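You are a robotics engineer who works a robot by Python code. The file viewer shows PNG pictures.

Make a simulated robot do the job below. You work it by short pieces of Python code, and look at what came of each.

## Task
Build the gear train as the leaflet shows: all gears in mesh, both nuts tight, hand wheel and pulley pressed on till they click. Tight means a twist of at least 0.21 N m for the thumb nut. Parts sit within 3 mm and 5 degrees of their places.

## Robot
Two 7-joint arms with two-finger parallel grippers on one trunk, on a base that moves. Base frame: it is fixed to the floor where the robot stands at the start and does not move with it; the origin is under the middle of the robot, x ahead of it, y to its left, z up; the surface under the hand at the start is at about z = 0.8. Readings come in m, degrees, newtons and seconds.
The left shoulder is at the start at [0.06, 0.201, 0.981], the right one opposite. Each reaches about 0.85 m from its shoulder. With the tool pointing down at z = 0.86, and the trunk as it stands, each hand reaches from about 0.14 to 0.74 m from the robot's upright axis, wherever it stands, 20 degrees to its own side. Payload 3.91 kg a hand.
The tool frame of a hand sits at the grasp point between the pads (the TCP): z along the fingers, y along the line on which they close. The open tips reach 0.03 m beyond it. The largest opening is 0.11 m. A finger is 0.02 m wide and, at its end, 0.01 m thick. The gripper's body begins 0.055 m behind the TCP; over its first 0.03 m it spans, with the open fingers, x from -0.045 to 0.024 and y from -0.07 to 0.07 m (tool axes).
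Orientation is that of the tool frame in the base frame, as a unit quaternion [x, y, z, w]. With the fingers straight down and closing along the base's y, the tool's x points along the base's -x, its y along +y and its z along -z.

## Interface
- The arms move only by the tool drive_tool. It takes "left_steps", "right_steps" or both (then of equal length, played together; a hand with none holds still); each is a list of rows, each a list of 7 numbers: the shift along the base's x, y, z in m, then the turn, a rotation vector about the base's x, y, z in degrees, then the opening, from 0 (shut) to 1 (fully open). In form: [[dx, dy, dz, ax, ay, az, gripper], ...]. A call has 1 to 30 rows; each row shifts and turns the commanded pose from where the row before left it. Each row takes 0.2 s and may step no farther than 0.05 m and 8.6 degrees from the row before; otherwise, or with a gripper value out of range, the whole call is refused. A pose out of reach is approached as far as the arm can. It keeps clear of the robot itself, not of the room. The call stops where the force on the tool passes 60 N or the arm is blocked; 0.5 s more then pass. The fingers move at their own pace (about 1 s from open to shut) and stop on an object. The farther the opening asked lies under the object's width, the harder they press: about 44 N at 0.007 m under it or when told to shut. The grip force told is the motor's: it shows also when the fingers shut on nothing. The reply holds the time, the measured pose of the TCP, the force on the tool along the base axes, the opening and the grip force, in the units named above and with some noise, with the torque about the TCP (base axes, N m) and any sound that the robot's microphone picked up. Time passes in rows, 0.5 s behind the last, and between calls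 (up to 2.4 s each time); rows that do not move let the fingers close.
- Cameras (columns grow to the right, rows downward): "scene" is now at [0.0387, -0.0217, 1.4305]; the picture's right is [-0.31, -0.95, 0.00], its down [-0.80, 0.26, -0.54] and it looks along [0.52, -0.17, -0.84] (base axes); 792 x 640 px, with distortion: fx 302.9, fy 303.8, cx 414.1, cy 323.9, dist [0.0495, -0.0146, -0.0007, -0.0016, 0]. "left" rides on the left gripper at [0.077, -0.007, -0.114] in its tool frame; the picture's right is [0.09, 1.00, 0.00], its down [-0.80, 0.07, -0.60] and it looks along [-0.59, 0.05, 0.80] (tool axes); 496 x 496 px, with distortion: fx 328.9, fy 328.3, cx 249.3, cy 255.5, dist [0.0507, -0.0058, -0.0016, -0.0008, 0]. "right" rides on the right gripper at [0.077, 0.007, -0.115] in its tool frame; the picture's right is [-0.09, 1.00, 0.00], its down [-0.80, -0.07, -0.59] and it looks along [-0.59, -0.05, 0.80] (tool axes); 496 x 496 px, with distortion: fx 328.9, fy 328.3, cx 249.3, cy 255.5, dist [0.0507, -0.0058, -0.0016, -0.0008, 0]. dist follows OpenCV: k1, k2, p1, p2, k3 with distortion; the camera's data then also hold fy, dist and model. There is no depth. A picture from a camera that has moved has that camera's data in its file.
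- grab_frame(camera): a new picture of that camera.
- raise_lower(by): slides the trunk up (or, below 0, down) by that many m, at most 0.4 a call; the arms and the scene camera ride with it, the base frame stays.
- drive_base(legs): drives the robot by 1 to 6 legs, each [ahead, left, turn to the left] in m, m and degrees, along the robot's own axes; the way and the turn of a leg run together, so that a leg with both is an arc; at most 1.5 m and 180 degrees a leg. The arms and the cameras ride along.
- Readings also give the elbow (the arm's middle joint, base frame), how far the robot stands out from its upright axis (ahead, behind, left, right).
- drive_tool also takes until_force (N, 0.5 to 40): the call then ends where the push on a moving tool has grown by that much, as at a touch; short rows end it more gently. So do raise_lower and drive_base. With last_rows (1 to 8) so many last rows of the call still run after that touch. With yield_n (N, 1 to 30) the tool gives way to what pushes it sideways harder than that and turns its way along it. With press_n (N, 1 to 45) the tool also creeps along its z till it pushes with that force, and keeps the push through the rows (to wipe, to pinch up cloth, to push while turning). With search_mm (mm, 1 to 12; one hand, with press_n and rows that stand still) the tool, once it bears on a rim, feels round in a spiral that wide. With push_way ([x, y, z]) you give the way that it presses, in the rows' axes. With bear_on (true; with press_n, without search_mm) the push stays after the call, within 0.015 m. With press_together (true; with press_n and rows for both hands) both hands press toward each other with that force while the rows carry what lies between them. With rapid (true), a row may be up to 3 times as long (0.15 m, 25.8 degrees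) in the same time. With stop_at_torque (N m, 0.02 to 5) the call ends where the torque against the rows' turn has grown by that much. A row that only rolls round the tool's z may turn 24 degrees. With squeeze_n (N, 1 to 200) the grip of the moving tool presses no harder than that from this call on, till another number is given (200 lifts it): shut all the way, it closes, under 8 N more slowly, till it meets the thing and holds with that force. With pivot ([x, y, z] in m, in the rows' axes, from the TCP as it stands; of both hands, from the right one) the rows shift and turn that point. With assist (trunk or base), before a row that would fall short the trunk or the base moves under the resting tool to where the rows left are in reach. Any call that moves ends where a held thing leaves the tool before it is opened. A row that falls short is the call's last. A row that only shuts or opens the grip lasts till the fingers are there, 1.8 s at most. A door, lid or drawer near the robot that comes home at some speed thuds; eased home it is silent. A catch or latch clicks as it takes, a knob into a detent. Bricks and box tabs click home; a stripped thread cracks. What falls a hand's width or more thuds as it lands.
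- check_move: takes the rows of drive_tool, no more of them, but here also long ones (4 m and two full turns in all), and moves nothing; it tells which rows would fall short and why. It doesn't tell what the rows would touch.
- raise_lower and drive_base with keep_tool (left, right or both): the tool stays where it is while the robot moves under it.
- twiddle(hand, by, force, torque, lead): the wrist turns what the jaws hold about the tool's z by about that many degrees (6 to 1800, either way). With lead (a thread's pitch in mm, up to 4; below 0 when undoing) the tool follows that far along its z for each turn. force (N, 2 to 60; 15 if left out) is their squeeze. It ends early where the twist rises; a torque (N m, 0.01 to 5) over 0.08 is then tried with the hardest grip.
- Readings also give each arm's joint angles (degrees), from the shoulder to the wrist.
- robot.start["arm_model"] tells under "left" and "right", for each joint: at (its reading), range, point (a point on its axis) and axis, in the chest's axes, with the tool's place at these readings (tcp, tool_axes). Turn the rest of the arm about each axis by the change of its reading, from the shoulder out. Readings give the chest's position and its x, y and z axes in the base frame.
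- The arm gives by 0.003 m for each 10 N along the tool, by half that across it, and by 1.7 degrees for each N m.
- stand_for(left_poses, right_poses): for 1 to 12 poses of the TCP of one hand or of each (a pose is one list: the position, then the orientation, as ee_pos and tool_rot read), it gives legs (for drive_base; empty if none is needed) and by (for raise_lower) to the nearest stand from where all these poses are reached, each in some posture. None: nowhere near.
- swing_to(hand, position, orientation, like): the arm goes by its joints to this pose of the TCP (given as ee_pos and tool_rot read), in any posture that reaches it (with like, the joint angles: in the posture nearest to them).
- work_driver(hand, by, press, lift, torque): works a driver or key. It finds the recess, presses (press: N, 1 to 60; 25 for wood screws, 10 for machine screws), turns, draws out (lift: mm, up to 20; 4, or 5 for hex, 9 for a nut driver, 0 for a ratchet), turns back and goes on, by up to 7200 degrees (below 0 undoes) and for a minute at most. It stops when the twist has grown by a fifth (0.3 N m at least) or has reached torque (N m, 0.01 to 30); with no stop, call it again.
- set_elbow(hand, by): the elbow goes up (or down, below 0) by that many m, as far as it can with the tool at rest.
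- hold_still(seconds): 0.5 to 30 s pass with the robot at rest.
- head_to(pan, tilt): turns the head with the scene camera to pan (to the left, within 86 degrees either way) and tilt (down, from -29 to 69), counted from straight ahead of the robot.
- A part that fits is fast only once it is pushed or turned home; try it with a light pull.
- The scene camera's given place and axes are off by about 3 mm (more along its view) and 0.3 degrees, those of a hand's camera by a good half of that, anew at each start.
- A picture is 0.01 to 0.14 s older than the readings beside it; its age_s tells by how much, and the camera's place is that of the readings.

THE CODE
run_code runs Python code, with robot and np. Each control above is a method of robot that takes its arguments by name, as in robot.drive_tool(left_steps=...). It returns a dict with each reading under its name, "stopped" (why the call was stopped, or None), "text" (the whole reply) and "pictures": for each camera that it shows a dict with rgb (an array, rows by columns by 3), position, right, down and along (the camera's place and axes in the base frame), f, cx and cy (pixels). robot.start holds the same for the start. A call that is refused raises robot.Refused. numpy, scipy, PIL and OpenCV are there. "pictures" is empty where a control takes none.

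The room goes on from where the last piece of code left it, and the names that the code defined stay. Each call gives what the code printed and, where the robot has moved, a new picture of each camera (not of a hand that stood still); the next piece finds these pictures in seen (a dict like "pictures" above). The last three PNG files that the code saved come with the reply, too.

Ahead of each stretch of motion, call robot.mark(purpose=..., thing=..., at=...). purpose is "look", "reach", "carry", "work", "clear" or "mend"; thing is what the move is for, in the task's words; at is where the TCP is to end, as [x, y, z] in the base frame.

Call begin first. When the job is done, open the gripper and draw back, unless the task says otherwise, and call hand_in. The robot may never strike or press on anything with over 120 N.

Request:
begin()

```text
The code runs in /workdir/runs/start0.
time: 0.0
left_ee_pos: [0.4179, 0.1537, 1.153]
left_tool_rot: [0.0, 1.0, 0.0, -0.001]
left_force: [0.0, 0.3, -0.9]
left_moment: [0.01, -0.01, 0.0]
left_finger_gap: 0.1099
left_grip_force: 0.1
left_joint angles: [-27.8, 14.6, -2.3, 73.3, -17.8, 100.5, 23.5]
left_elbow: [0.1352, 0.2758, 1.3016]
right_ee_pos: [0.4002, -0.197, 1.1701]
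right_tool_rot: [0.0, 1.0, 0.001, 0.0]
right_force: [0.5, 0.3, -0.9]
right_moment: [0.01, -0.01, 0.01]
right_finger_gap: 0.1099
right_grip_force: 0.0
right_joint angles: [-9.9, 9.7, 15.3, 73.9, -21.4, 104.5, 21.3]
right_elbow: [0.1157, -0.308, 1.2963]
trunk travel left (down, up): [-0.425, 0.165]
robot x, y, heading: [0.0012, 0.0001, 0.1]
stands out: [0.468, 0.287, 0.351, 0.382]
chest position: [0.0009, -0.0005, 0.981]
chest axes: [[1.0, 0.0, -0.0015], [0.0, 1.0, 0.0001], [0.0015, -0.0001, 1.0]]
head pan, tilt: [-17.9, 57.0]
at 0 s; pictures: scene, right, left
```

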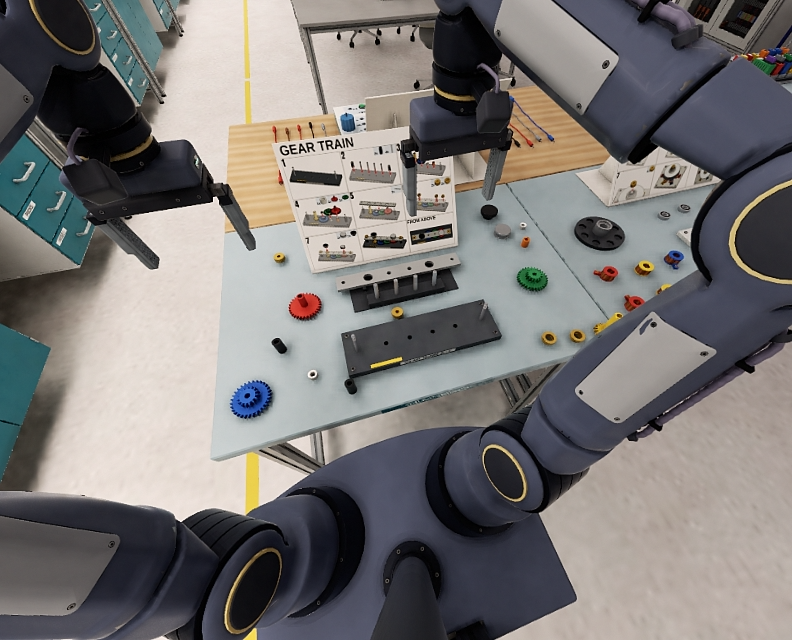

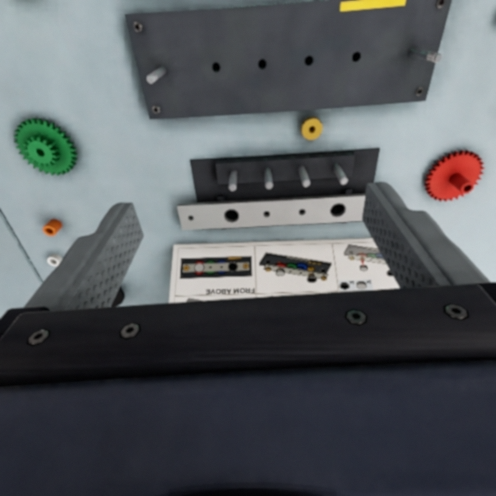

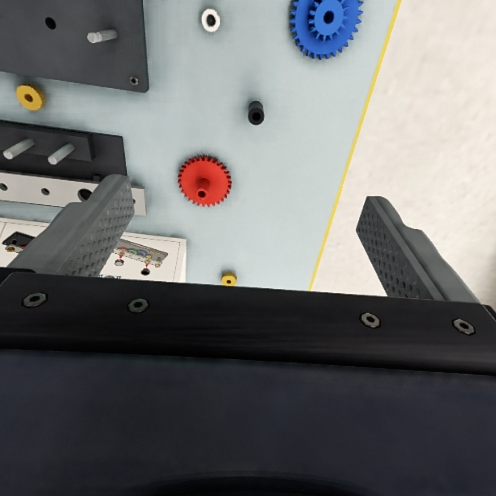

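```python
from PIL import Image
import cv2, json
print(robot.start.keys())
P=robot.start['pictures']
for k,v in P.items():
    print(k,{a:(b if a!='rgb' else b.shape) for a,b in v.items()})
def crop(p,box,s,name):
    im=Image.fromarray(p['rgb'] if isinstance(p,dict) else p).crop(box)
    im=im.resize((int(im.width*s),int(im.height*s)),Image.LANCZOS); im.save(name); return name
crop(P['scene'],(260,120,480,280),5,'a.png')
crop(P['scene'],(210,190,660,440),3,'b.png')
print(robot.start['arm_model'])
print(robot.start['text'] if 'text' in robot.start else '')
```

```text
dict_keys(['stopped', 'text', 'time', 'left_ee_pos', 'left_tool_rot', 'left_force', 'left_moment', 'left_finger_gap', 'left_grip_force', 'left_joint angles', 'left_elbow', 'right_ee_pos', 'right_tool_rot', 'right_force', 'right_moment', 'right_finger_gap', 'right_grip_force', 'right_joint angles', 'right_elbow', 'trunk travel left (down, up)', 'robot x, y, heading', 'stands out', 'chest position', 'chest axes', 'head pan, tilt', 'pictures', 'arm_model'])
scene {'position': array([ 0.0387, -0.0217,  1.4305]), 'right': array([-3.076e-01, -9.515e-01,  3.000e-04]), 'down': array([-0.7985,  0.258 , -0.5439]), 'along': array([ 0.5174, -0.1676, -0.8392]), 'f': 302.9, 'cx': 414.1, 'cy': 323.9, 'fy': 303.8, 'dist': array([ 0.0495, -0.0146, -0.0007, -0.0016,  0.    ]), 'model': 'radial', 'age_s': 0.029, 'rgb': (640, 792, 3)}
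right {'position': array([ 0.3226, -0.1912,  1.2835]), 'right': array([0.0894, 0.996 , 0.0018]), 'down': array([ 0.8012, -0.0729,  0.5939]), 'along': array([ 0.5917, -0.0516, -0.8046]), 'f': 328.9, 'cx': 249.3, 'cy': 255.5, 'fy': 328.3, 'dist': array([ 0.0507, -0.0058, -0.0016, -0.0008,  0.    ]), 'model': 'radial', 'age_s': 0.031, 'rgb': (496, 496, 3)}
left {'position': array([0.3413, 0.1476, 1.269 ]), 'right': array([-8.780e-02,  9.961e-01, -7.000e-04]), 'down': array([0.8009, 0.071 , 0.5945]), 'along': array([ 0.5923,  0.0516, -0.8041]), 'f': 328.9, 'cx': 249.3, 'cy': 255.5, 'fy': 328.3, 'dist': array([ 0.0507, -0.0058, -0.0016, -0.0008,  0.    ]), 'model': 'radial', 'age_s': 0.029, 'rgb': (496, 496, 3)}
{'left': {'at': [-27.76, 14.57, -2.29, 73.29, -17.78, 100.54, 23.51], 'range': [[-129.0, 129.0], [-84.0, 118.0], [-147.0, 147.0], [2.0, 152.0], [-164.0, 164.0], [-115.0, 115.0], [-172.0, 172.0]], 'point': [[0.0588, 0.1463, -0.1509], [0.0586, 0.2015, 0.0003], [0.081, 0.224, 0.0966], [0.1333, 0.2766, 0.3213], [0.2233, 0.2374, 0.3397], [0.4145, 0.1542, 0.3789], [0.4146, 0.1542, 0.3089]], 'axis': [[-0.0014, 0.343, 0.9393], [0.4663, 0.8312, -0.3029], [-0.2212, -0.2219, -0.9497], [0.4317, 0.8509, -0.2994], [-0.9012, 0.3922, -0.1846], [0.3989, 0.917, 0.0007], [-0.0019, 0.0001, 1.0]], 'slides': [False, False, False, False, False, False, False], 'tcp': [0.4149, 0.1542, 0.1739], 'tool_axes': [[-1.0, 0.0001, -0.0019], [0.0001, 1.0, -0.0001], [0.0019, -0.0001, -1.0]]}, 'right': {'at': [-9.89, 9.72, 15.34, 73.95, -21.35, 104.51, 21.29], 'range': [[-129.0, 129.0], [-84.0, 118.0], [-147.0, 147.0], [2.0, 152.0], [-164.0, 164.0], [-115.0, 115.0], [-172.0, 172.0]], 'point': [[0.0588, -0.1461, -0.1509], [0.0586, -0.2013, 0.0003], [0.0753, -0.2328, 0.0953], [0.1143, -0.3063, 0.3167], [0.2044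, -0.2713, 0.342], [0.3957, -0.197, 0.3956], [0.3959, -0.1969, 0.3256]], 'axis': [[0.0014, 0.3428, -0.9394], [-0.1722, 0.9255, 0.3374], [0.165, -0.3106, 0.9361], [-0.423, 0.8351, 0.3517], [0.9019, 0.3504, 0.2527], [-0.3619, 0.9322, -0.0007], [0.0023, 0.0002, -1.0]], 'slides': [False, False, False, False, False, False, False], 'tcp': [0.3962, -0.1969, 0.1906], 'tool_axes': [[-1.0, 0.0013, -0.0023], [0.0013, 1.0, 0.0001], [0.0023, 0.0002, -1.0]]}}
time: 0.0
left_ee_pos: [0.4179, 0.1537, 1.153]
left_tool_rot: [0.0, 1.0, 0.0, -0.001]
left_force: [0.0, 0.3, -0.9]
left_moment: [0.01, -0.01, 0.0]
left_finger_gap: 0.1099
left_grip_force: 0.1
left_joint angles: [-27.8, 14.6, -2.3, 73.3, -17.8, 100.5, 23.5]
left_elbow: [0.1352, 0.2758, 1.3016]
right_ee_pos: [0.4002, -0.197, 1.1701]
right_tool_rot: [0.0, 1.0, 0.001, 0.0]
right_force: [0.5, 0.3, -0.9]
right_moment: [0.01, -0.01, 0.01]
right_finger_gap: 0.1099
right_grip_force: 0.0
right_joint angles: [-9.9, 9.7, 15.3, 73.9, -21.4, 104.5, 21.3]
right_elbow: [0.1157, -0.308, 1.2963]
trunk travel left (down, up): [-0.425, 0.165]
robot x, y, heading: [0.0012, 0.0001, 0.1]
stands out: [0.468, 0.287, 0.351, 0.382]
chest position: [0.0009, -0.0005, 0.981]
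chest axes: [[1.0, 0.0, -0.0015], [0.0, 1.0, 0.0001], [0.0015, -0.0001, 1.0]]
head pan, tilt: [-17.9, 57.0]
at 0 s; pictures: a.png, b.png
```

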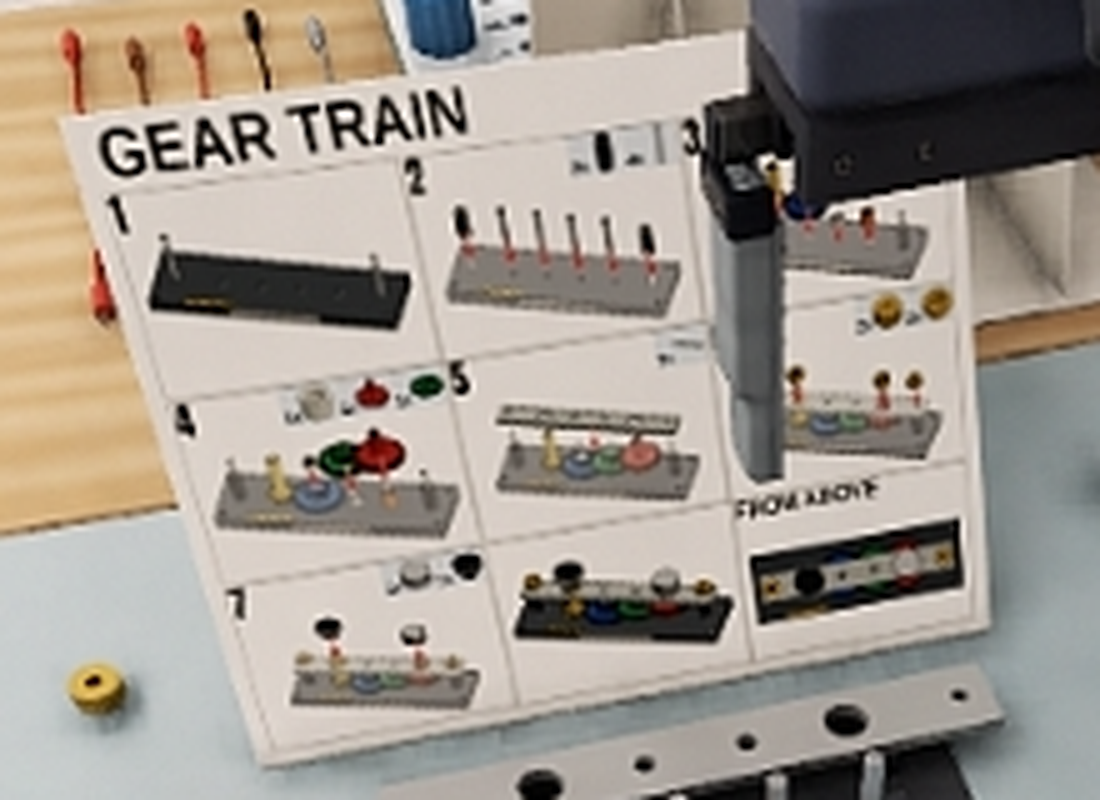

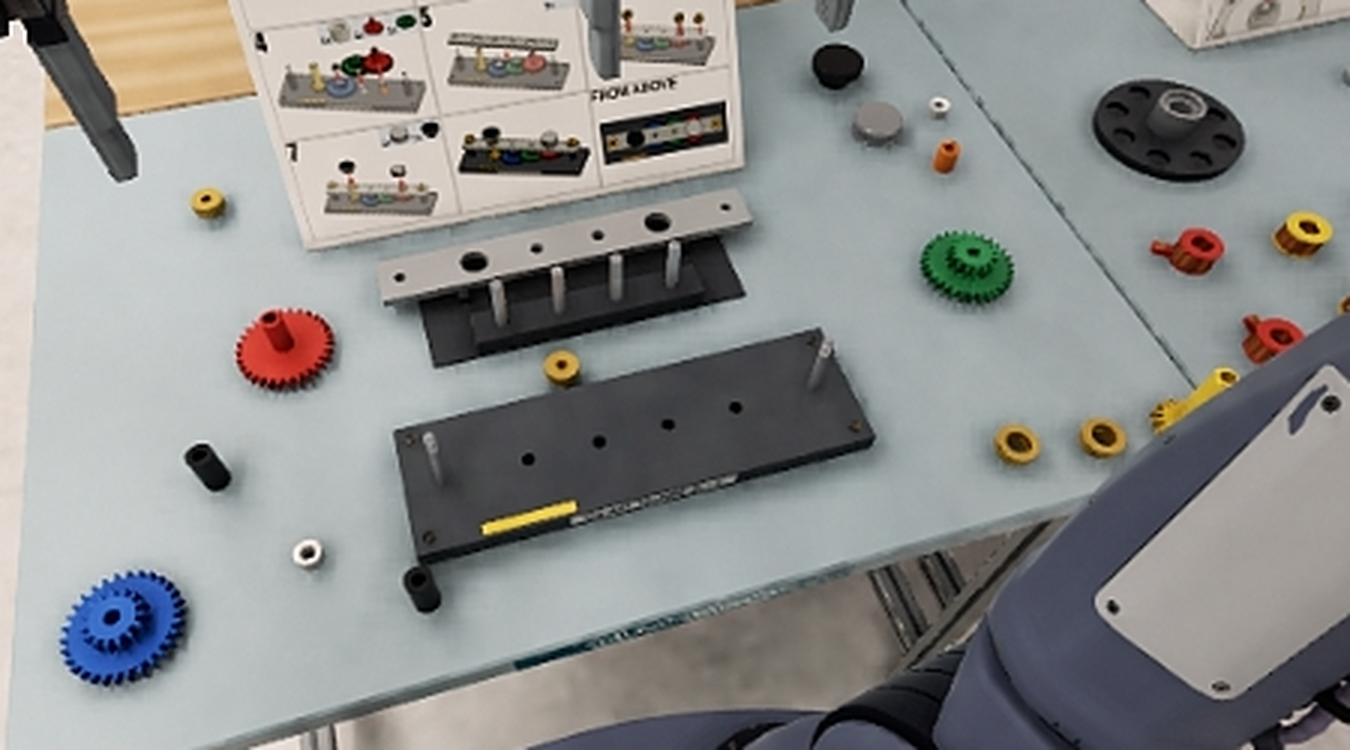

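```python
from scipy.spatial.transform import Rotation as Rot
from scipy.optimize import least_squares
def KD(p): return np.array([[p['f'],0,p['cx']],[0,p.get('fy',p['f']),p['cy']],[0,0,1.]]),np.array(p['dist'],float)
def Rc(p):
    M=np.array([p['right'],p['down'],p['along']],float).T
    u,s,vt=np.linalg.svd(M); return u@vt
def ray(p,u,v):
    K,D=KD(p)
    n=cv2.undistortPointsIter(np.array([[[u,v]]],float),K,D,None,None,(3,50,1e-10))[0,0]
    d=Rc(p)@np.array([n[0],n[1],1.]); return np.array(p['position'],float),d/np.linalg.norm(d)
def onz(p,u,v,z):
    o,d=ray(p,u,v); return o+d*(z-o[2])/d[2]
def proj(p,X):
    K,D=KD(p); X=np.atleast_2d(np.array(X,float)); c=(X-np.array(p['position']))@Rc(p)
    r=cv2.projectPoints(c.reshape(-1,1,3),np.zeros(3),np.zeros(3),K,D)[0].reshape(-1,2)
    return r if len(r)>1 else r[0]
def tri(*obs):
    A=np.zeros((3,3));b=np.zeros(3);rs=[]
    for p,u,v in obs:
        o,d=ray(p,u,v);M=np.eye(3)-np.outer(d,d);A+=M;b+=M@o;rs.append((o,M))
    X=np.linalg.solve(A,b); return X,[float(np.linalg.norm(M@(X-o))) for o,M in rs]
def avg(cam,n=6):
    ps=[]
    for i in range(n):
        r=robot.grab_frame(camera=cam); ps.append(r['pictures'][cam])
    q=dict(ps[-1]); q['rgb']=np.mean([x['rgb'].astype(float) for x in ps],0).round().astype(np.uint8)
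    for k in ('position','right','down','along'): q[k]=np.mean([x[k] for x in ps],0)
    return q
np.set_printoptions(precision=4,suppress=True,linewidth=150)
import time
t=time.time()
r=robot.grab_frame(camera='scene'); print(r.keys(), r.get('time'),time.time()-t); print(r['text'])
r=robot.grab_frame(camera='scene'); print(r['text'])
crop(P['right'],(0,0,496,320),3,'a.png')
crop(P['left'],(0,0,496,320),3,'b.png')
```

```text
dict_keys(['stopped', 'text', 'taken', 'pictures']) None 1.7331359386444092
taken
taken
at 0 s; pictures: a.png, b.png
```

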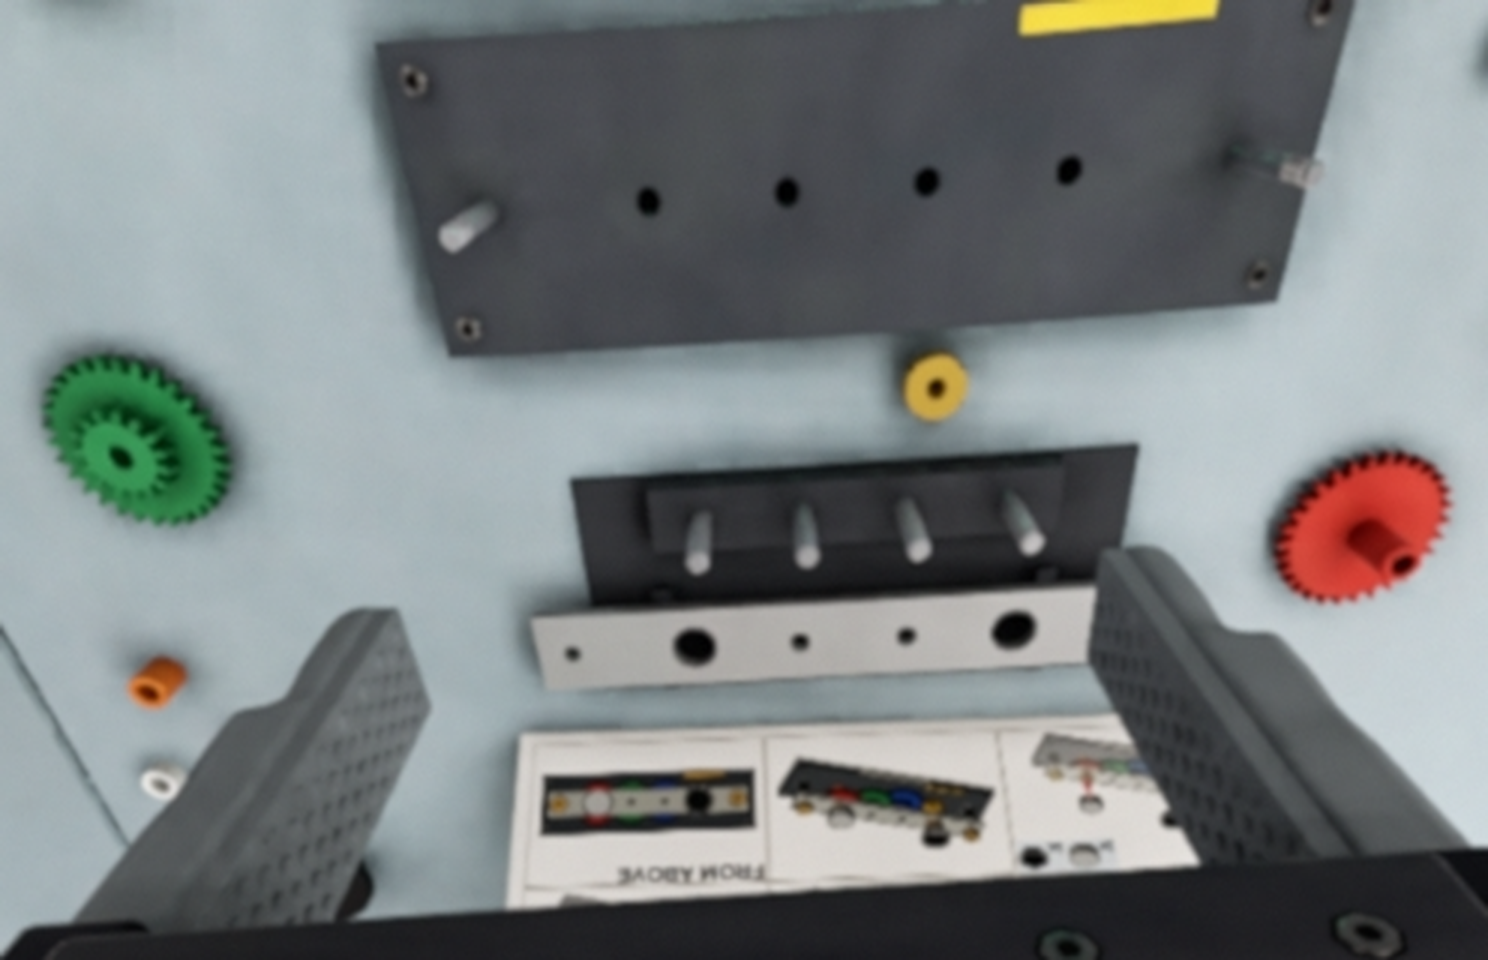

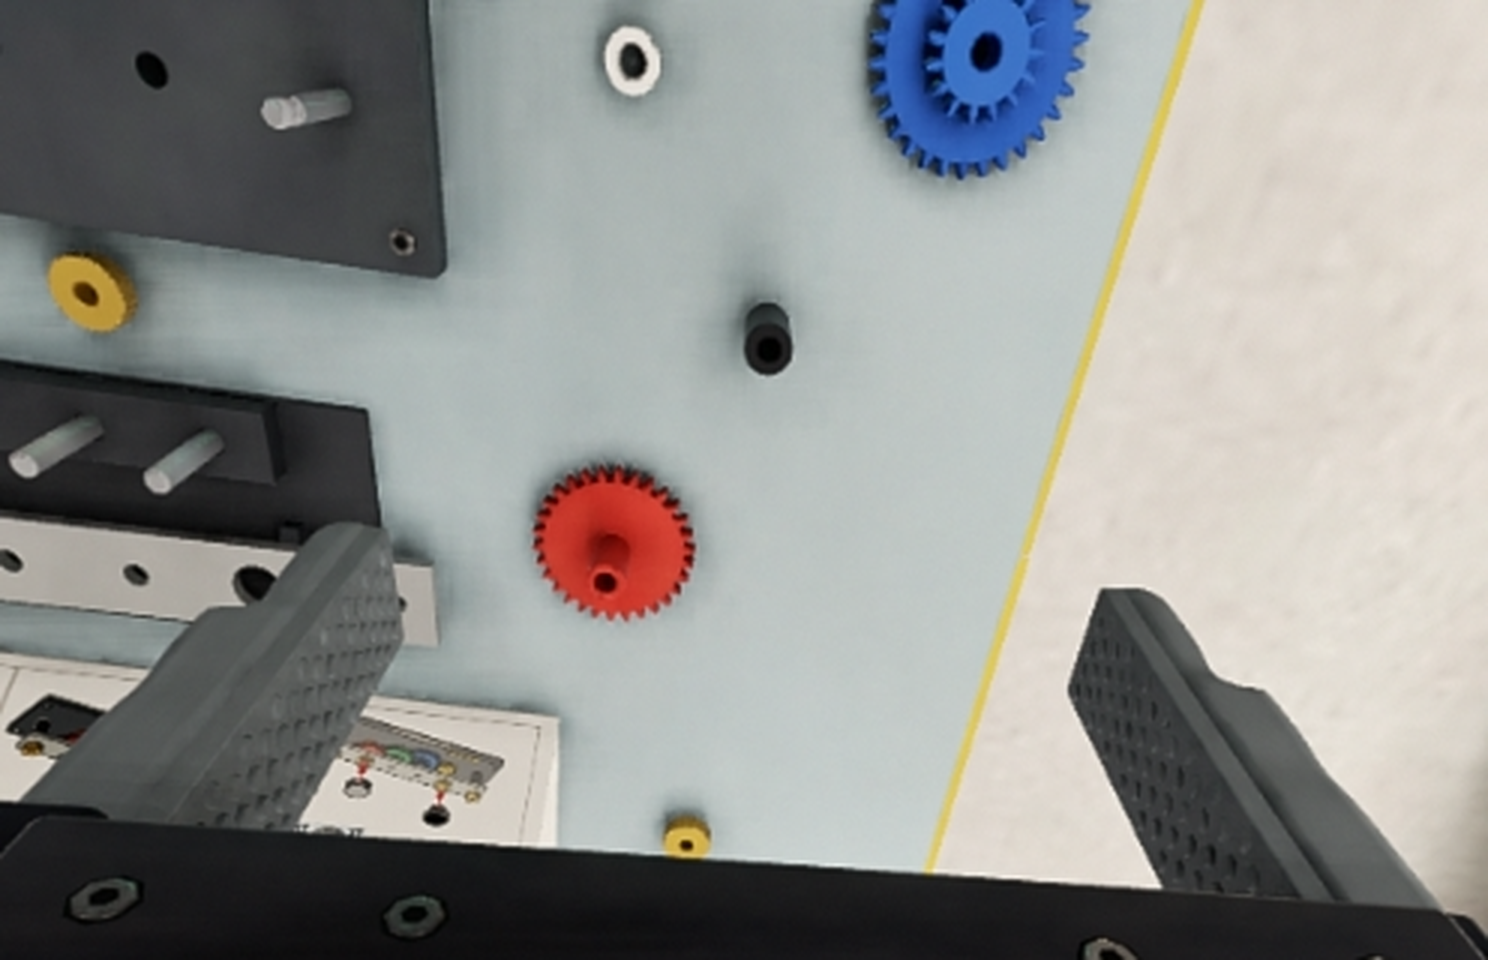

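```python
S0=avg('scene',5); L0=avg('left',4); R0=avg('right',4)
def s_b(x,y): return (S0,210+(x+.5)/3-.5,190+(y+.5)/3-.5)
def r_(x,y): return (R0,(x+.5)/3-.5,(y+.5)/3-.5)
def l_(x,y): return (L0,(x+.5)/3-.5,(y+.5)/3-.5)
pts={
'hole1':[s_b(528,459),r_(1069,169),l_(151,69)],
'hole2':[s_b(599,441),r_(927,181)],
'hole3':[s_b(668,424),r_(787,191)],
'hole4':[s_b(735,407),r_(648,200)],
'studLtop':[s_b(429,438),r_(1308,173),l_(275,113)],
'studRtop':[s_b(827,345),r_(452,238)],
'scrFL':[s_b(409,439),r_(1259,274),l_(402,241)],
'scrFR':[s_b(811,342),r_(468,329)],
'scrNR':[s_b(855,426),r_(413,80)],
'scrNL':[s_b(429,538),r_(1323,8)],
'nut1':[s_b(562,363),r_(936,387),l_(85,293)],
'nut2':[s_b(207,199),l_(686,845)],
'redtop':[s_b(270,317),r_(1403,564),l_(605,582)],
'blk1':[s_b(202,454),l_(769,349)],
'white1':[s_b(307,552),l_(632,61)],
'blue':[s_b(113,616),l_(986,51)],
'green':[s_b(973,252),r_(121,457)],
'orange':[s_b(950,146),r_(148,692)],
'white2':[s_b(940,105),r_(160,784)],
'sh1':[s_b(496,284),r_(1031,543),l_(158,481)],
'sh2':[s_b(557,271),r_(919,550),l_(24,464)],
'sh3':[s_b(616,258),r_(808,557)],
'sh4':[s_b(675,245),r_(698,562)],
'brH1':[s_b(474,261),r_(1014,629),l_(256,583)],
'brH2':[s_b(536,248),r_(906,636),l_(135,574)],
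'brH3':[s_b(598,235),r_(800,642),l_(9,560)],
'brH4':[s_b(657,222),r_(694,647)],
'brH5':[s_b(725,207),r_(572,654)],
'leafBL':[s_b(308,249),l_(558,717)],
'leafBR':[s_b(744,167),r_(521,735)],
}
T={}
for k,o in pts.items():
    X,e=tri(*o);T[k]=X;print(k,X,np.round(e,4))
crop(S0,(260,120,480,280),5,'a.png')
crop(S0,(470,170,720,360),5,'b.png')
```

```text
hole1 [ 0.3802 -0.0662  0.8243] [0.0034 0.0026 0.0031]
hole2 [ 0.3795 -0.1228  0.8266] [0.0023 0.0023]
hole3 [ 0.3773 -0.1782  0.8278] [0.002 0.002]
hole4 [ 0.3752 -0.2333  0.8293] [0.002 0.002]
studLtop [ 0.3825 -0.0015  0.8852] [0.0038 0.0029 0.0031]
studRtop [ 0.3743 -0.2993  0.8848] [0.0015 0.0015]
scrFL [0.4254 0.0159 0.8247] [0.0034 0.0026 0.003 ]
scrFR [ 0.4154 -0.3169  0.8289] [0.002 0.002]
scrNR [ 0.3305 -0.3141  0.8303] [0.0014 0.0014]
scrNL [0.3421 0.0183 0.8225] [0.0021 0.0021]
nut1 [ 0.4587 -0.1155  0.8221] [0.0041 0.0026 0.0035]
nut2 [0.7268 0.1423 0.8307] [0.0027 0.0027]
redtop [0.5527 0.0978 0.8506] [0.0045 0.0026 0.0034]
blk1 [0.4431 0.1619 0.8521] [0.0028 0.0028]
white1 [0.3579 0.1053 0.825 ] [0.0016 0.0016]
blue [0.3439 0.2283 0.8406] [0.0015 0.0015]
green [ 0.4522 -0.4798  0.8426] [0.0002 0.0002]
orange [ 0.5639 -0.5149  0.8548] [0.0003 0.0003]
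white2 [ 0.6295 -0.5449  0.8421] [0.0003 0.0003]
sh1 [ 0.5148 -0.0799  0.8711] [0.0039 0.0023 0.0031]
sh2 [ 0.5128 -0.1295  0.8719] [0.0035 0.002  0.003 ]
sh3 [ 0.5114 -0.1792  0.8749] [0.0023 0.0023]
sh4 [ 0.5072 -0.228   0.8787] [0.0019 0.0019]
brH1 [ 0.5818 -0.0727  0.8278] [0.005  0.0028 0.0043]
brH2 [ 0.5819 -0.1284  0.8266] [0.0043 0.0027 0.0031]
brH3 [ 0.5805 -0.1845  0.8263] [0.0039 0.0021 0.0031]
brH4 [ 0.5751 -0.2392  0.834 ] [0.0029 0.0029]
brH5 [ 0.571  -0.3022  0.8376] [0.0024 0.0024]
leafBL [0.652  0.0672 0.8176] [0.0034 0.0034]
leafBR [ 0.6286 -0.3456  0.8221] [0.0018 0.0018]
at 0 s; pictures: a.png, b.png
```

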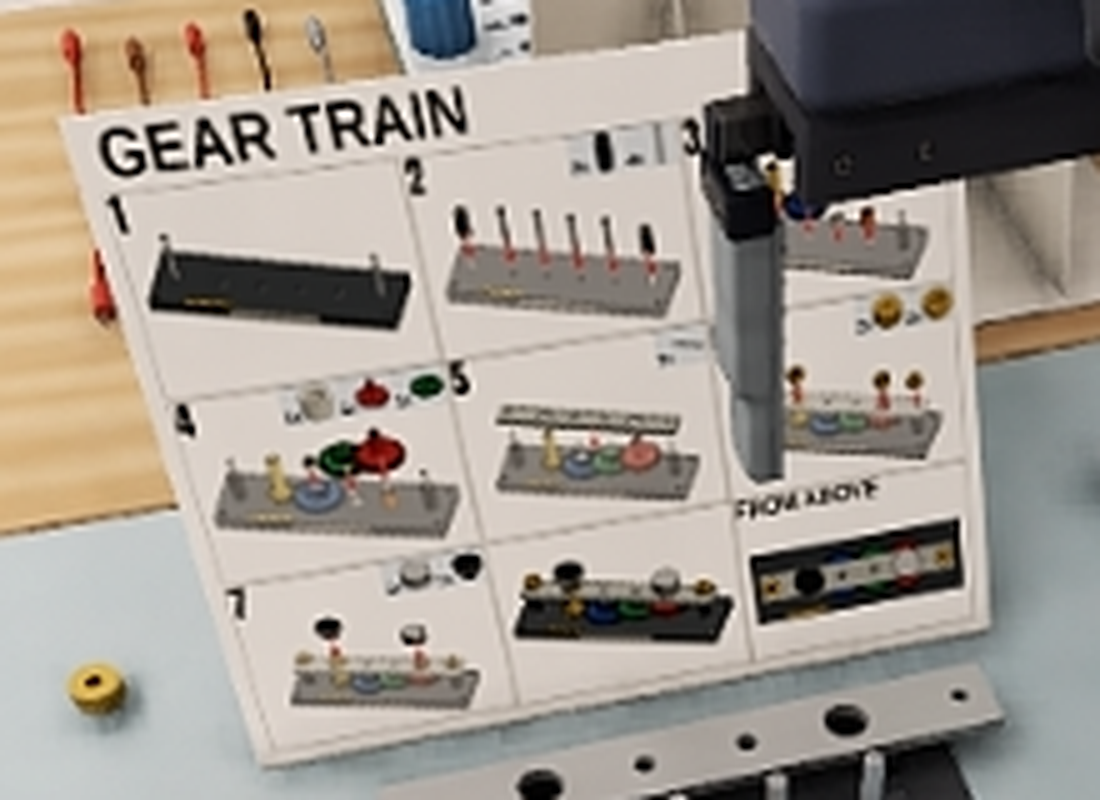

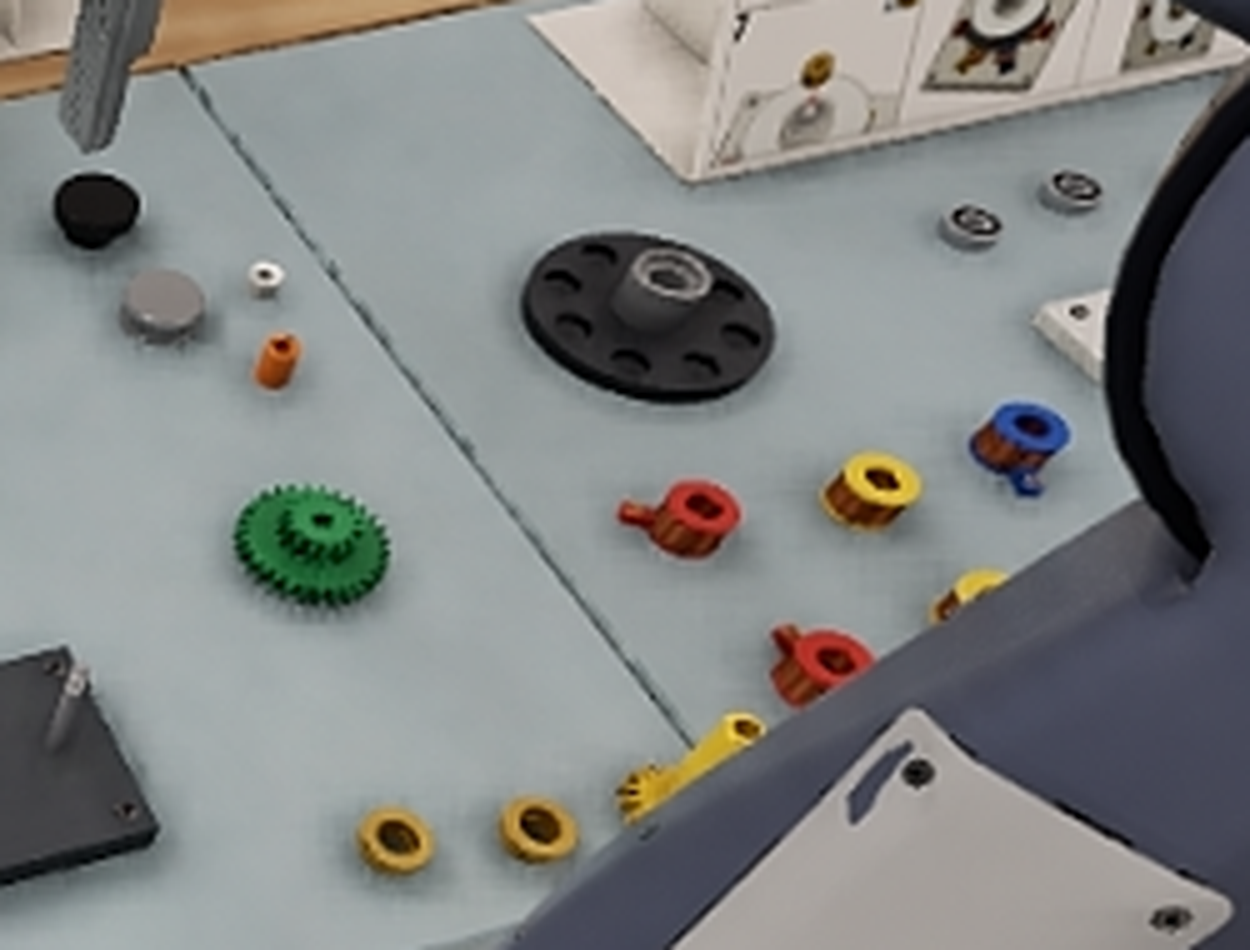

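```python
BL,BR=T['leafBL'],T['leafBR']
e=(BR-BL); e[2]=0; e/=np.linalg.norm(e)
o,d=ray(S0,260+60/5,120+118/5); t=((BL-o)@e)/(d@e); TL=o+t*d; print('TL',TL,np.linalg.norm(TL-BL),np.linalg.norm(BR-BL))
up=(TL-BL)/np.linalg.norm(TL-BL); nrm=np.cross(e,up); print(e,up,nrm)
for k,(x,y,z) in dict(blk2=(418,579,.852),bush1=(1018,441,.828),bush2=(1104,435,.828),pin_top=(1225,377,.89),pin_base=(1170,415,.82),wheel=(838,62,.845),pulley=(878,120,.84)).items():
    p,u,v=s_b(x,y); print(k,onz(p,u,v,z))
# table corners
for u,v in [(211,458),(224,232),(536,365)]: print(onz(S0,u,v,.812))
import inspect
print([m for m in dir(robot) if not m.startswith('_')])
```

```text
TL [0.8022 0.0586 1.0729] 0.29635293768092147 0.41344389052796887
[-0.0567 -0.9984  0.    ] [ 0.5069 -0.0288  0.8615] [-0.8601  0.0488  0.5077]
blk2 [0.3018 0.0308 0.852 ]
bush1 [ 0.282  -0.4255  0.828 ]
bush2 [ 0.2668 -0.49    0.828 ]
pin_top [ 0.2587 -0.5498  0.89  ]
pin_base [ 0.27  -0.555  0.82 ]
wheel [ 0.716  -0.4777  0.845 ]
pulley [ 0.6312 -0.4807  0.84  ]
[0.2544 0.3034 0.812 ]
[0.8974 0.2879 0.812 ]
[ 0.2333 -0.3698  0.812 ]
['Refused', 'start']
at 0 s; pictures: none, as the robot has not moved
```

```python
ST=dict(robot.start)
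def upd(r):
    for k,v in r.items():
        if k not in('pictures',): ST[k]=v
    return r
def pos(h): return np.array(ST[h+'_ee_pos'],float)
def rot(h): return Rot.from_quat(ST[h+'_tool_rot'])
GR={'left':1.0,'right':1.0}
R0d=Rot.from_quat([0,1,0,0])
def ori(yaw=0,pitch=0,roll=0):
    # yaw about base z; pitch>0: fingers point forward (along the yawed x); roll about yawed x
    return Rot.from_euler('z',yaw,degrees=True)*Rot.from_euler('x',roll,degrees=True)*Rot.from_euler('y',-pitch,degrees=True)*R0d
CAM={}
for h in('left','right'):
    p=P[h]; Rt=rot(h).as_matrix()
    CAM[h]=(Rt.T@(np.array(p['position'])-pos(h)),Rt.T@Rc(p))
    print(h,CAM[h][0]); print(CAM[h][1].T)
def simcam(h,X,R):
    q={k:v for k,v in P[h].items()}; Rt=R.as_matrix(); M=Rt@CAM[h][1]
    q['position']=np.array(X)+Rt@CAM[h][0]; q['right'],q['down'],q['along']=M.T; return q
def leafprev(X,R,name):
    q=simcam('left',X,R); im=P['left']['rgb'].copy()
    for a in np.linspace(0,1,4):
        ln=proj(q,[BL+e*0.413*a+up*0.296*b for b in np.linspace(0,0.88,20)]); cv2.polylines(im,[ln.astype(np.int32)],False,(255,0,0))
    for b in np.linspace(0,.88,4):
        ln=proj(q,[BL+e*0.413*a+up*0.296*b for a in np.linspace(0,1,20)]); cv2.polylines(im,[ln.astype(np.int32)],False,(255,0,0))
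    Image.fromarray(im).save(name); print('cam',q['position'],'tcp dist',(np.array(X)-BL)@nrm)
leafprev([0.555,-0.15,1.01],ori(-5,50),'a.png')
leafprev([0.575,-0.16,1.02],ori(-5,52),'b.png')
```

```text
left [ 0.0768 -0.0061 -0.1158]
[[ 0.0878  0.9961  0.0009]
 [-0.7997  0.071  -0.5961]
 [-0.5939  0.0516  0.8029]]
right [ 0.0776  0.006  -0.1134]
[[-0.0893  0.996   0.0002]
 [-0.8012 -0.0718 -0.5941]
 [-0.5917 -0.0532  0.8044]]
cam [ 0.4169 -0.144   1.0256] tcp dist 0.17049022121839363
cam [ 0.4364 -0.154   1.0308] tcp dist 0.157876634205652
at 0 s; pictures: a.png, b.png
```

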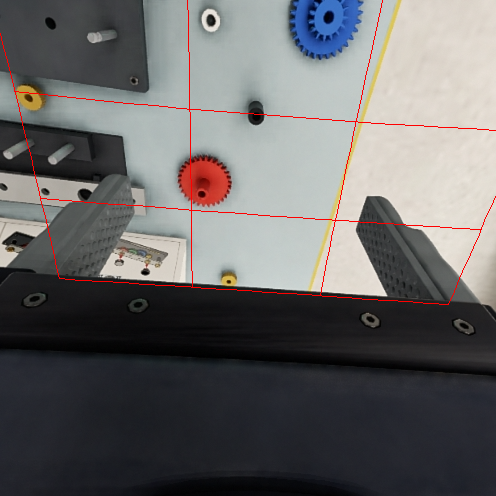

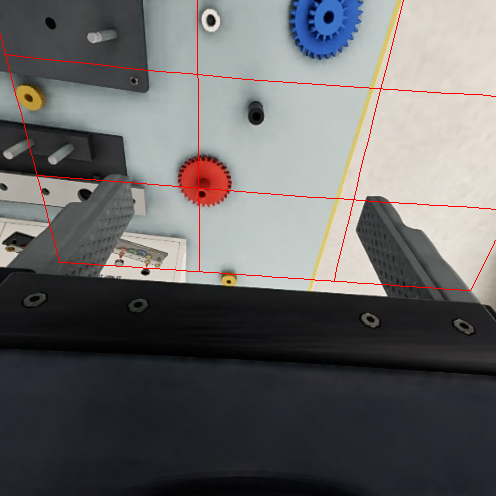

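```python
from scipy.spatial.transform import Slerp
def path(h,wps,vmax=0.035,wmax=7.5,r=0.04,start=None,ease=True,nmin=1):
    """wps: list of (xyz, Rot or None, grip or None). corners rounded. returns rows"""
    X=[pos(h) if start is None else np.array(start[0],float)];Rs=[rot(h) if start is None else start[1]];G=[GR[h]]
    for w in wps:
        X.append(np.array(w[0],float)); Rs.append(w[1] if len(w)>1 and w[1] is not None else Rs[-1]); G.append(w[2] if len(w)>2 and w[2] is not None else G[-1])
    # cost-length per segment, in rows
    L=[max(np.linalg.norm(X[i+1]-X[i])/vmax,np.degrees((Rs[i+1]*Rs[i].inv()).magnitude())/wmax,1e-3) for i in range(len(X)-1)]
    s=np.r_[0,np.cumsum(L)]; X=np.array(X)
    sl=Slerp(s,Rot.concatenate(Rs))
    def at(u):
        p=np.array([np.interp(u,s,X[:,k]) for k in range(3)])
        for i in range(1,len(X)-1):
            la=np.linalg.norm(X[i]-X[i-1]);lb=np.linalg.norm(X[i+1]-X[i])
            if la<1e-6 or lb<1e-6: continue
            rr=min(r,la*.5,lb*.5); a=s[i]-L[i-1]*rr/la; b=s[i]+L[i]*rr/lb
            if a<u<b:
                t=(u-a)/(b-a); A=X[i]+(X[i-1]-X[i])*rr/la; B=X[i]+(X[i+1]-X[i])*rr/lb
                p=(1-t)**2*A+2*t*(1-t)*X[i]+t*t*B
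        return p
    n=max(nmin,int(np.ceil(s[-1]))+(2 if ease and s[-1]>1.0 else 0))
    while True:
        w=np.ones(n)
        if ease and n>=3:
            w[0]=.5;w[-1]=.35
            if n>=5: w[1]=.85;w[-2]=.7
        U=np.r_[0,np.cumsum(w)]/w.sum()*s[-1]; U[-1]=s[-1]
        ps=np.array([at(u) for u in U]); rs=sl(np.clip(U,0,s[-1])); gs=np.interp(U,s,G)
        rows=[list(ps[i+1]-ps[i])+list(np.degrees((rs[i+1]*rs[i].inv()).as_rotvec()))+[float(np.clip(gs[i+1],0,1))] for i in range(n)]
        A=np.array(rows)
        if np.linalg.norm(A[:,:3],axis=1).max()<0.0495 and np.linalg.norm(A[:,3:6],axis=1).max()<8.55: break
        n+=1
    return [[float(x) for x in r_] for r_ in rows]
def pad(a,n,g): return a+[[0,0,0,0,0,0,a[-1][6] if a else g]]*(n-len(a))
def brief(r,hs=('left','right')):
    if r.get('stopped'): print('STOPPED:',r['stopped'])
    for h in hs:
        if h+'_ee_pos' in r:
            dv=(Rot.from_quat(r[h+'_tool_rot'])*R0d.inv()).as_euler('ZYX',degrees=True)
            print(h,'t',r.get('time'),'pos',r[h+'_ee_pos'],'ypr',np.round(dv,1),'F',r[h+'_force'],'M',r[h+'_moment'],'gap',r[h+'_finger_gap'],'gf',r[h+'_grip_force'])
    known=('time','left_','right_','trunk','robot x','stands out','chest','head pan')
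    for ln in r['text'].split('\n'):
        if ln and not ln.startswith(known): print('  |',ln)
def drive(left=None,right=None,quiet=False,**kw):
    n=max(len(left or []),len(right or [])); r=None
    if left: left=pad(left,n,GR['left'])
    if right: right=pad(right,n,GR['right'])
    for i in range(0,n,30):
        a={}
        if left: a['left_steps']=left[i:i+30]
        if right: a['right_steps']=right[i:i+30]
        r=upd(robot.drive_tool(**a,**kw))
        if left: GR['left']=left[i:i+30][-1][6]
        if right: GR['right']=right[i:i+30][-1][6]
        if r.get('stopped'): break
    if not quiet: brief(r,[h for h,x in(('left',left),('right',right)) if x])
    return r
def check(left=None,right=None):
    n=max(len(left or []),len(right or [])); a={}
    if left: a['left_steps']=pad(left,n,1)[:30]
    if right: a['right_steps']=pad(right,n,1)[:30]
    r=robot.check_move(**a); print(n,'rows:',r['text']); return r
XL=[0.575,-0.195,1.055];RL=ori(-5,50)
leafprev(XL,RL,'a.png')
lr=path('left',[(XL,RL,1)]); rr=path('right',[([0.31,-0.50,1.05],ori(0),1)])
check(lr,rr)
```

```text
cam [ 0.4369 -0.189   1.0706] tcp dist 0.17393833483452759
14 rows: every row is in reach
at 0 s; pictures: scene, a.png
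```

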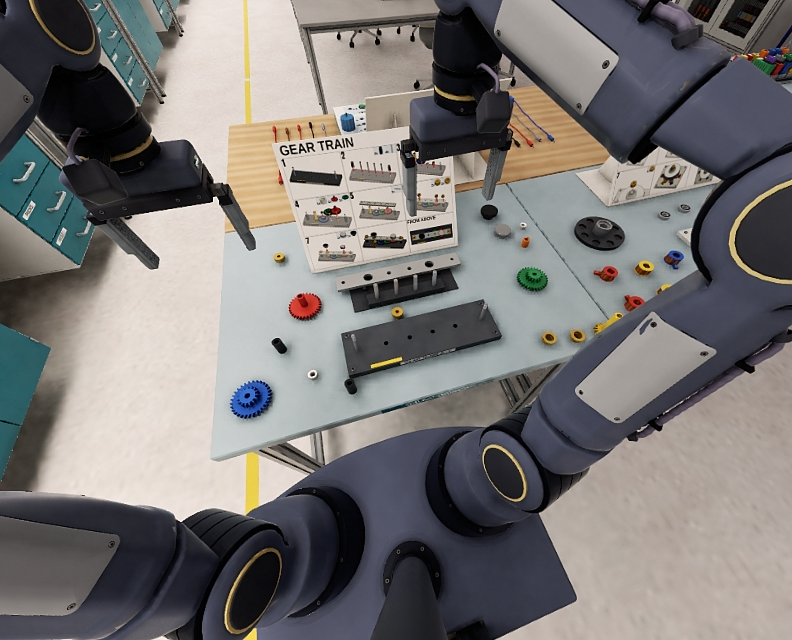

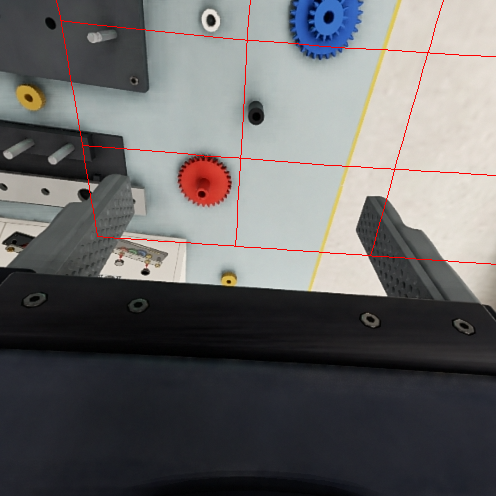

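```python
XL=[0.568,-0.158,1.033];RL=ori(-5,52)
lr=path('left',[(XL,RL,0.25)]); rr=path('right',[([0.31,-0.50,1.05],ori(0),0.5)])
robot.mark(purpose='look',thing='leaflet',at=XL)
r=drive(lr,rr)
LOG=[]
def shot(cam,n=3,tag=''):
    q=avg(cam,n); q['cam']=cam; q['tag']=tag
    if cam!='scene': q['tcp']=pos(cam); q['R']=rot(cam); q['gap']=ST[cam+'_finger_gap']
    LOG.append(q); return q
L1=shot('left',5); R1=shot('right',4); S1=shot('scene',3)
im=np.rot90(L1['rgb'][:300],2).copy()
crop(im,(0,0,496,300),3,'a.png')
```

```text
left t 4.6 pos [0.5668, -0.1557, 1.0346] ypr [ -5.  -51.9   0.2] F [0.8, -0.3, 0.0] M [-0.04, -0.03, -0.03] gap 0.0274 gf 0.1
right t 4.6 pos [0.3084, -0.5009, 1.0509] ypr [ 0.2 -0.1 -0.2] F [-0.4, -0.6, -0.3] M [0.0, 0.01, -0.01] gap 0.0553 gf 0.0
  | left joints allow a turn about the tool's z of: [250.0, -170.0]
  | right joints allow a turn about the tool's z of: [200.0, -130.0]
at 5 s; pictures: scene, right, left, a.png
```

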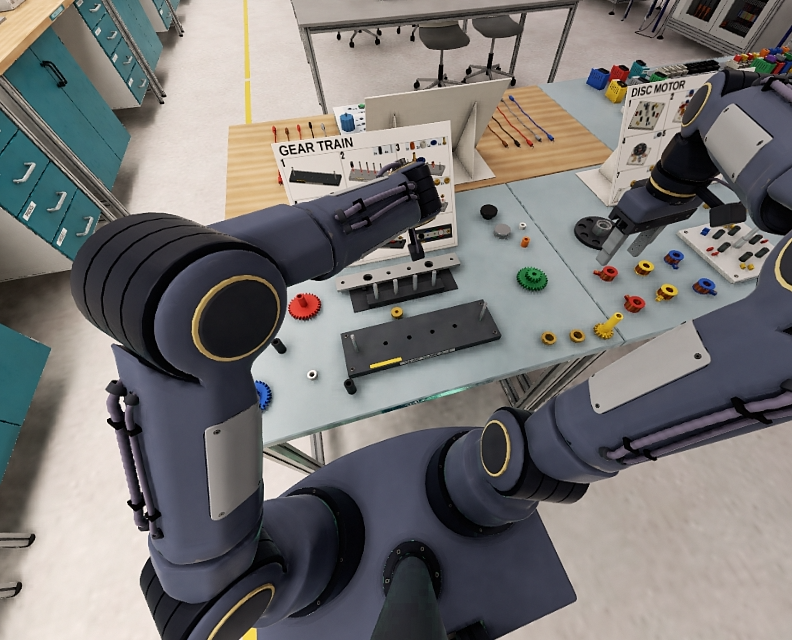

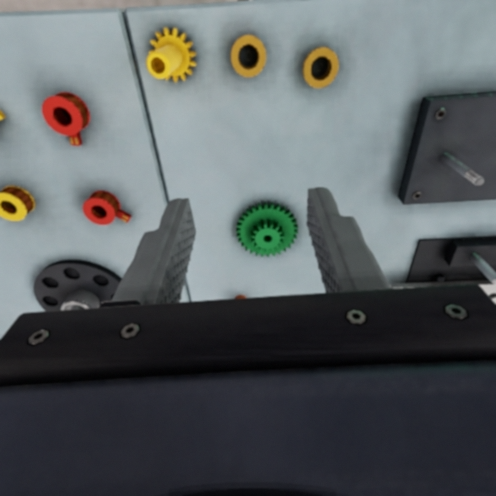

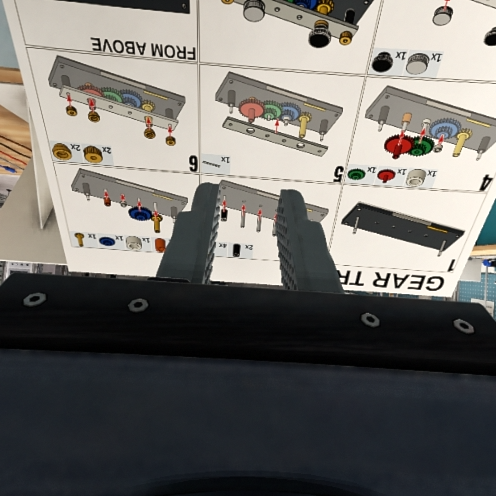

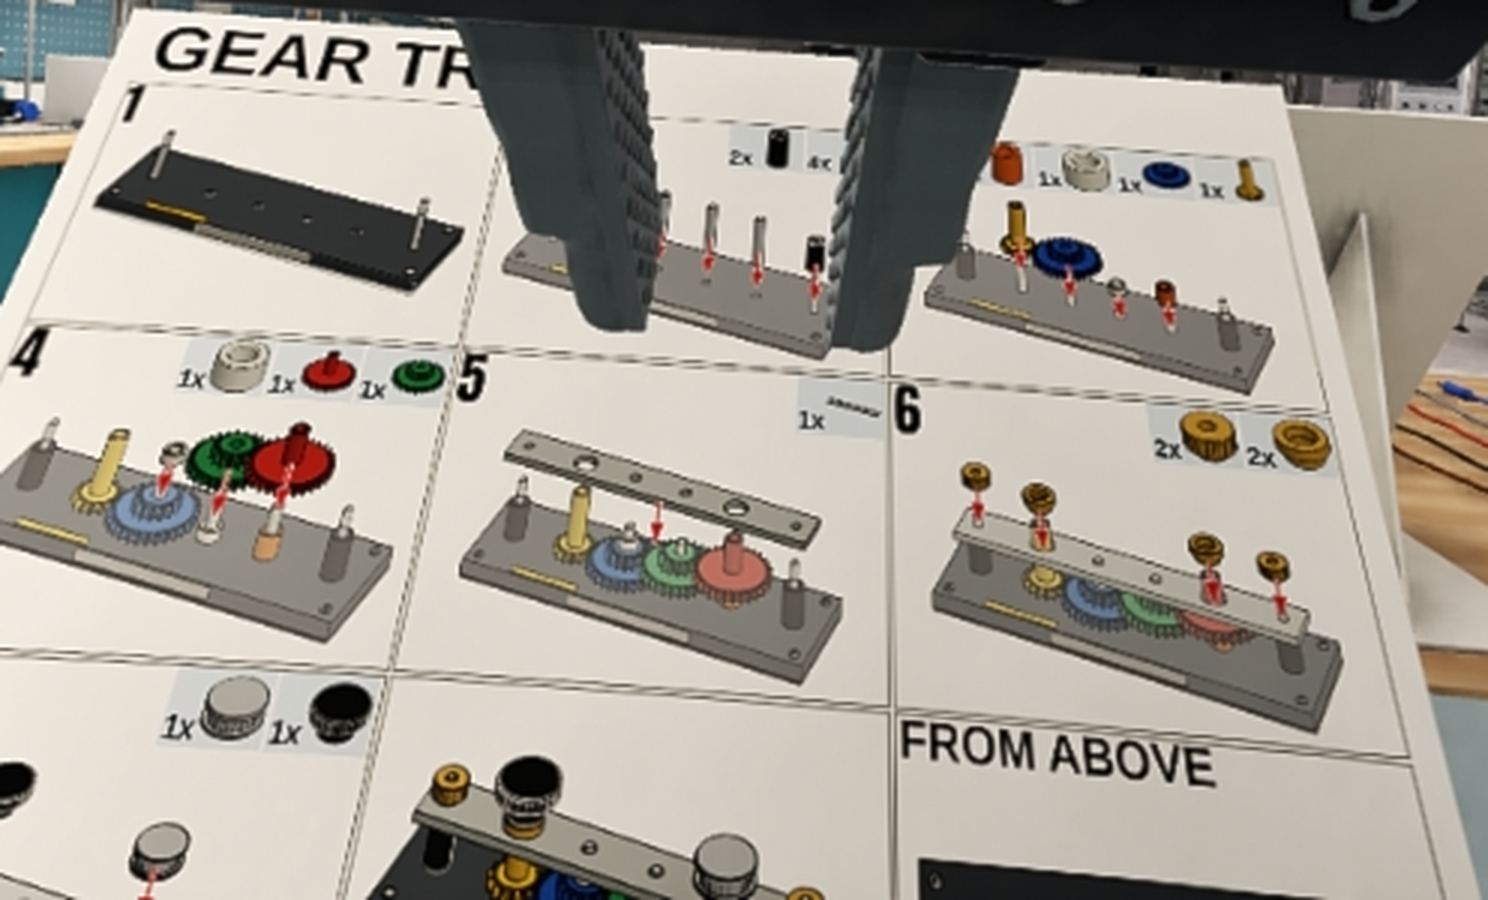

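```python
def rect(p,a0,a1,b0,b1,s,name):
    A,B=np.meshgrid(np.arange(a0,a1,1/s),np.arange(b1,b0,-1/s))
    X=BL+A.reshape(-1,1)*e+B.reshape(-1,1)*up
    uv=proj(p,X).astype(np.float32).reshape(A.shape+(2,))
    Image.fromarray(cv2.remap(p['rgb'],uv[...,0],uv[...,1],cv2.INTER_LANCZOS4)).save(name)
rect(L1,0.26,0.42,0.08,0.28,6000,'a.png')
rect(L1,0.0,0.28,0.02,0.19,5400,'b.png')
crop(R1,(100,0,496,300),3.6,'c.png')
```

```text
at 5 s; pictures: a.png, b.png, c.png
```

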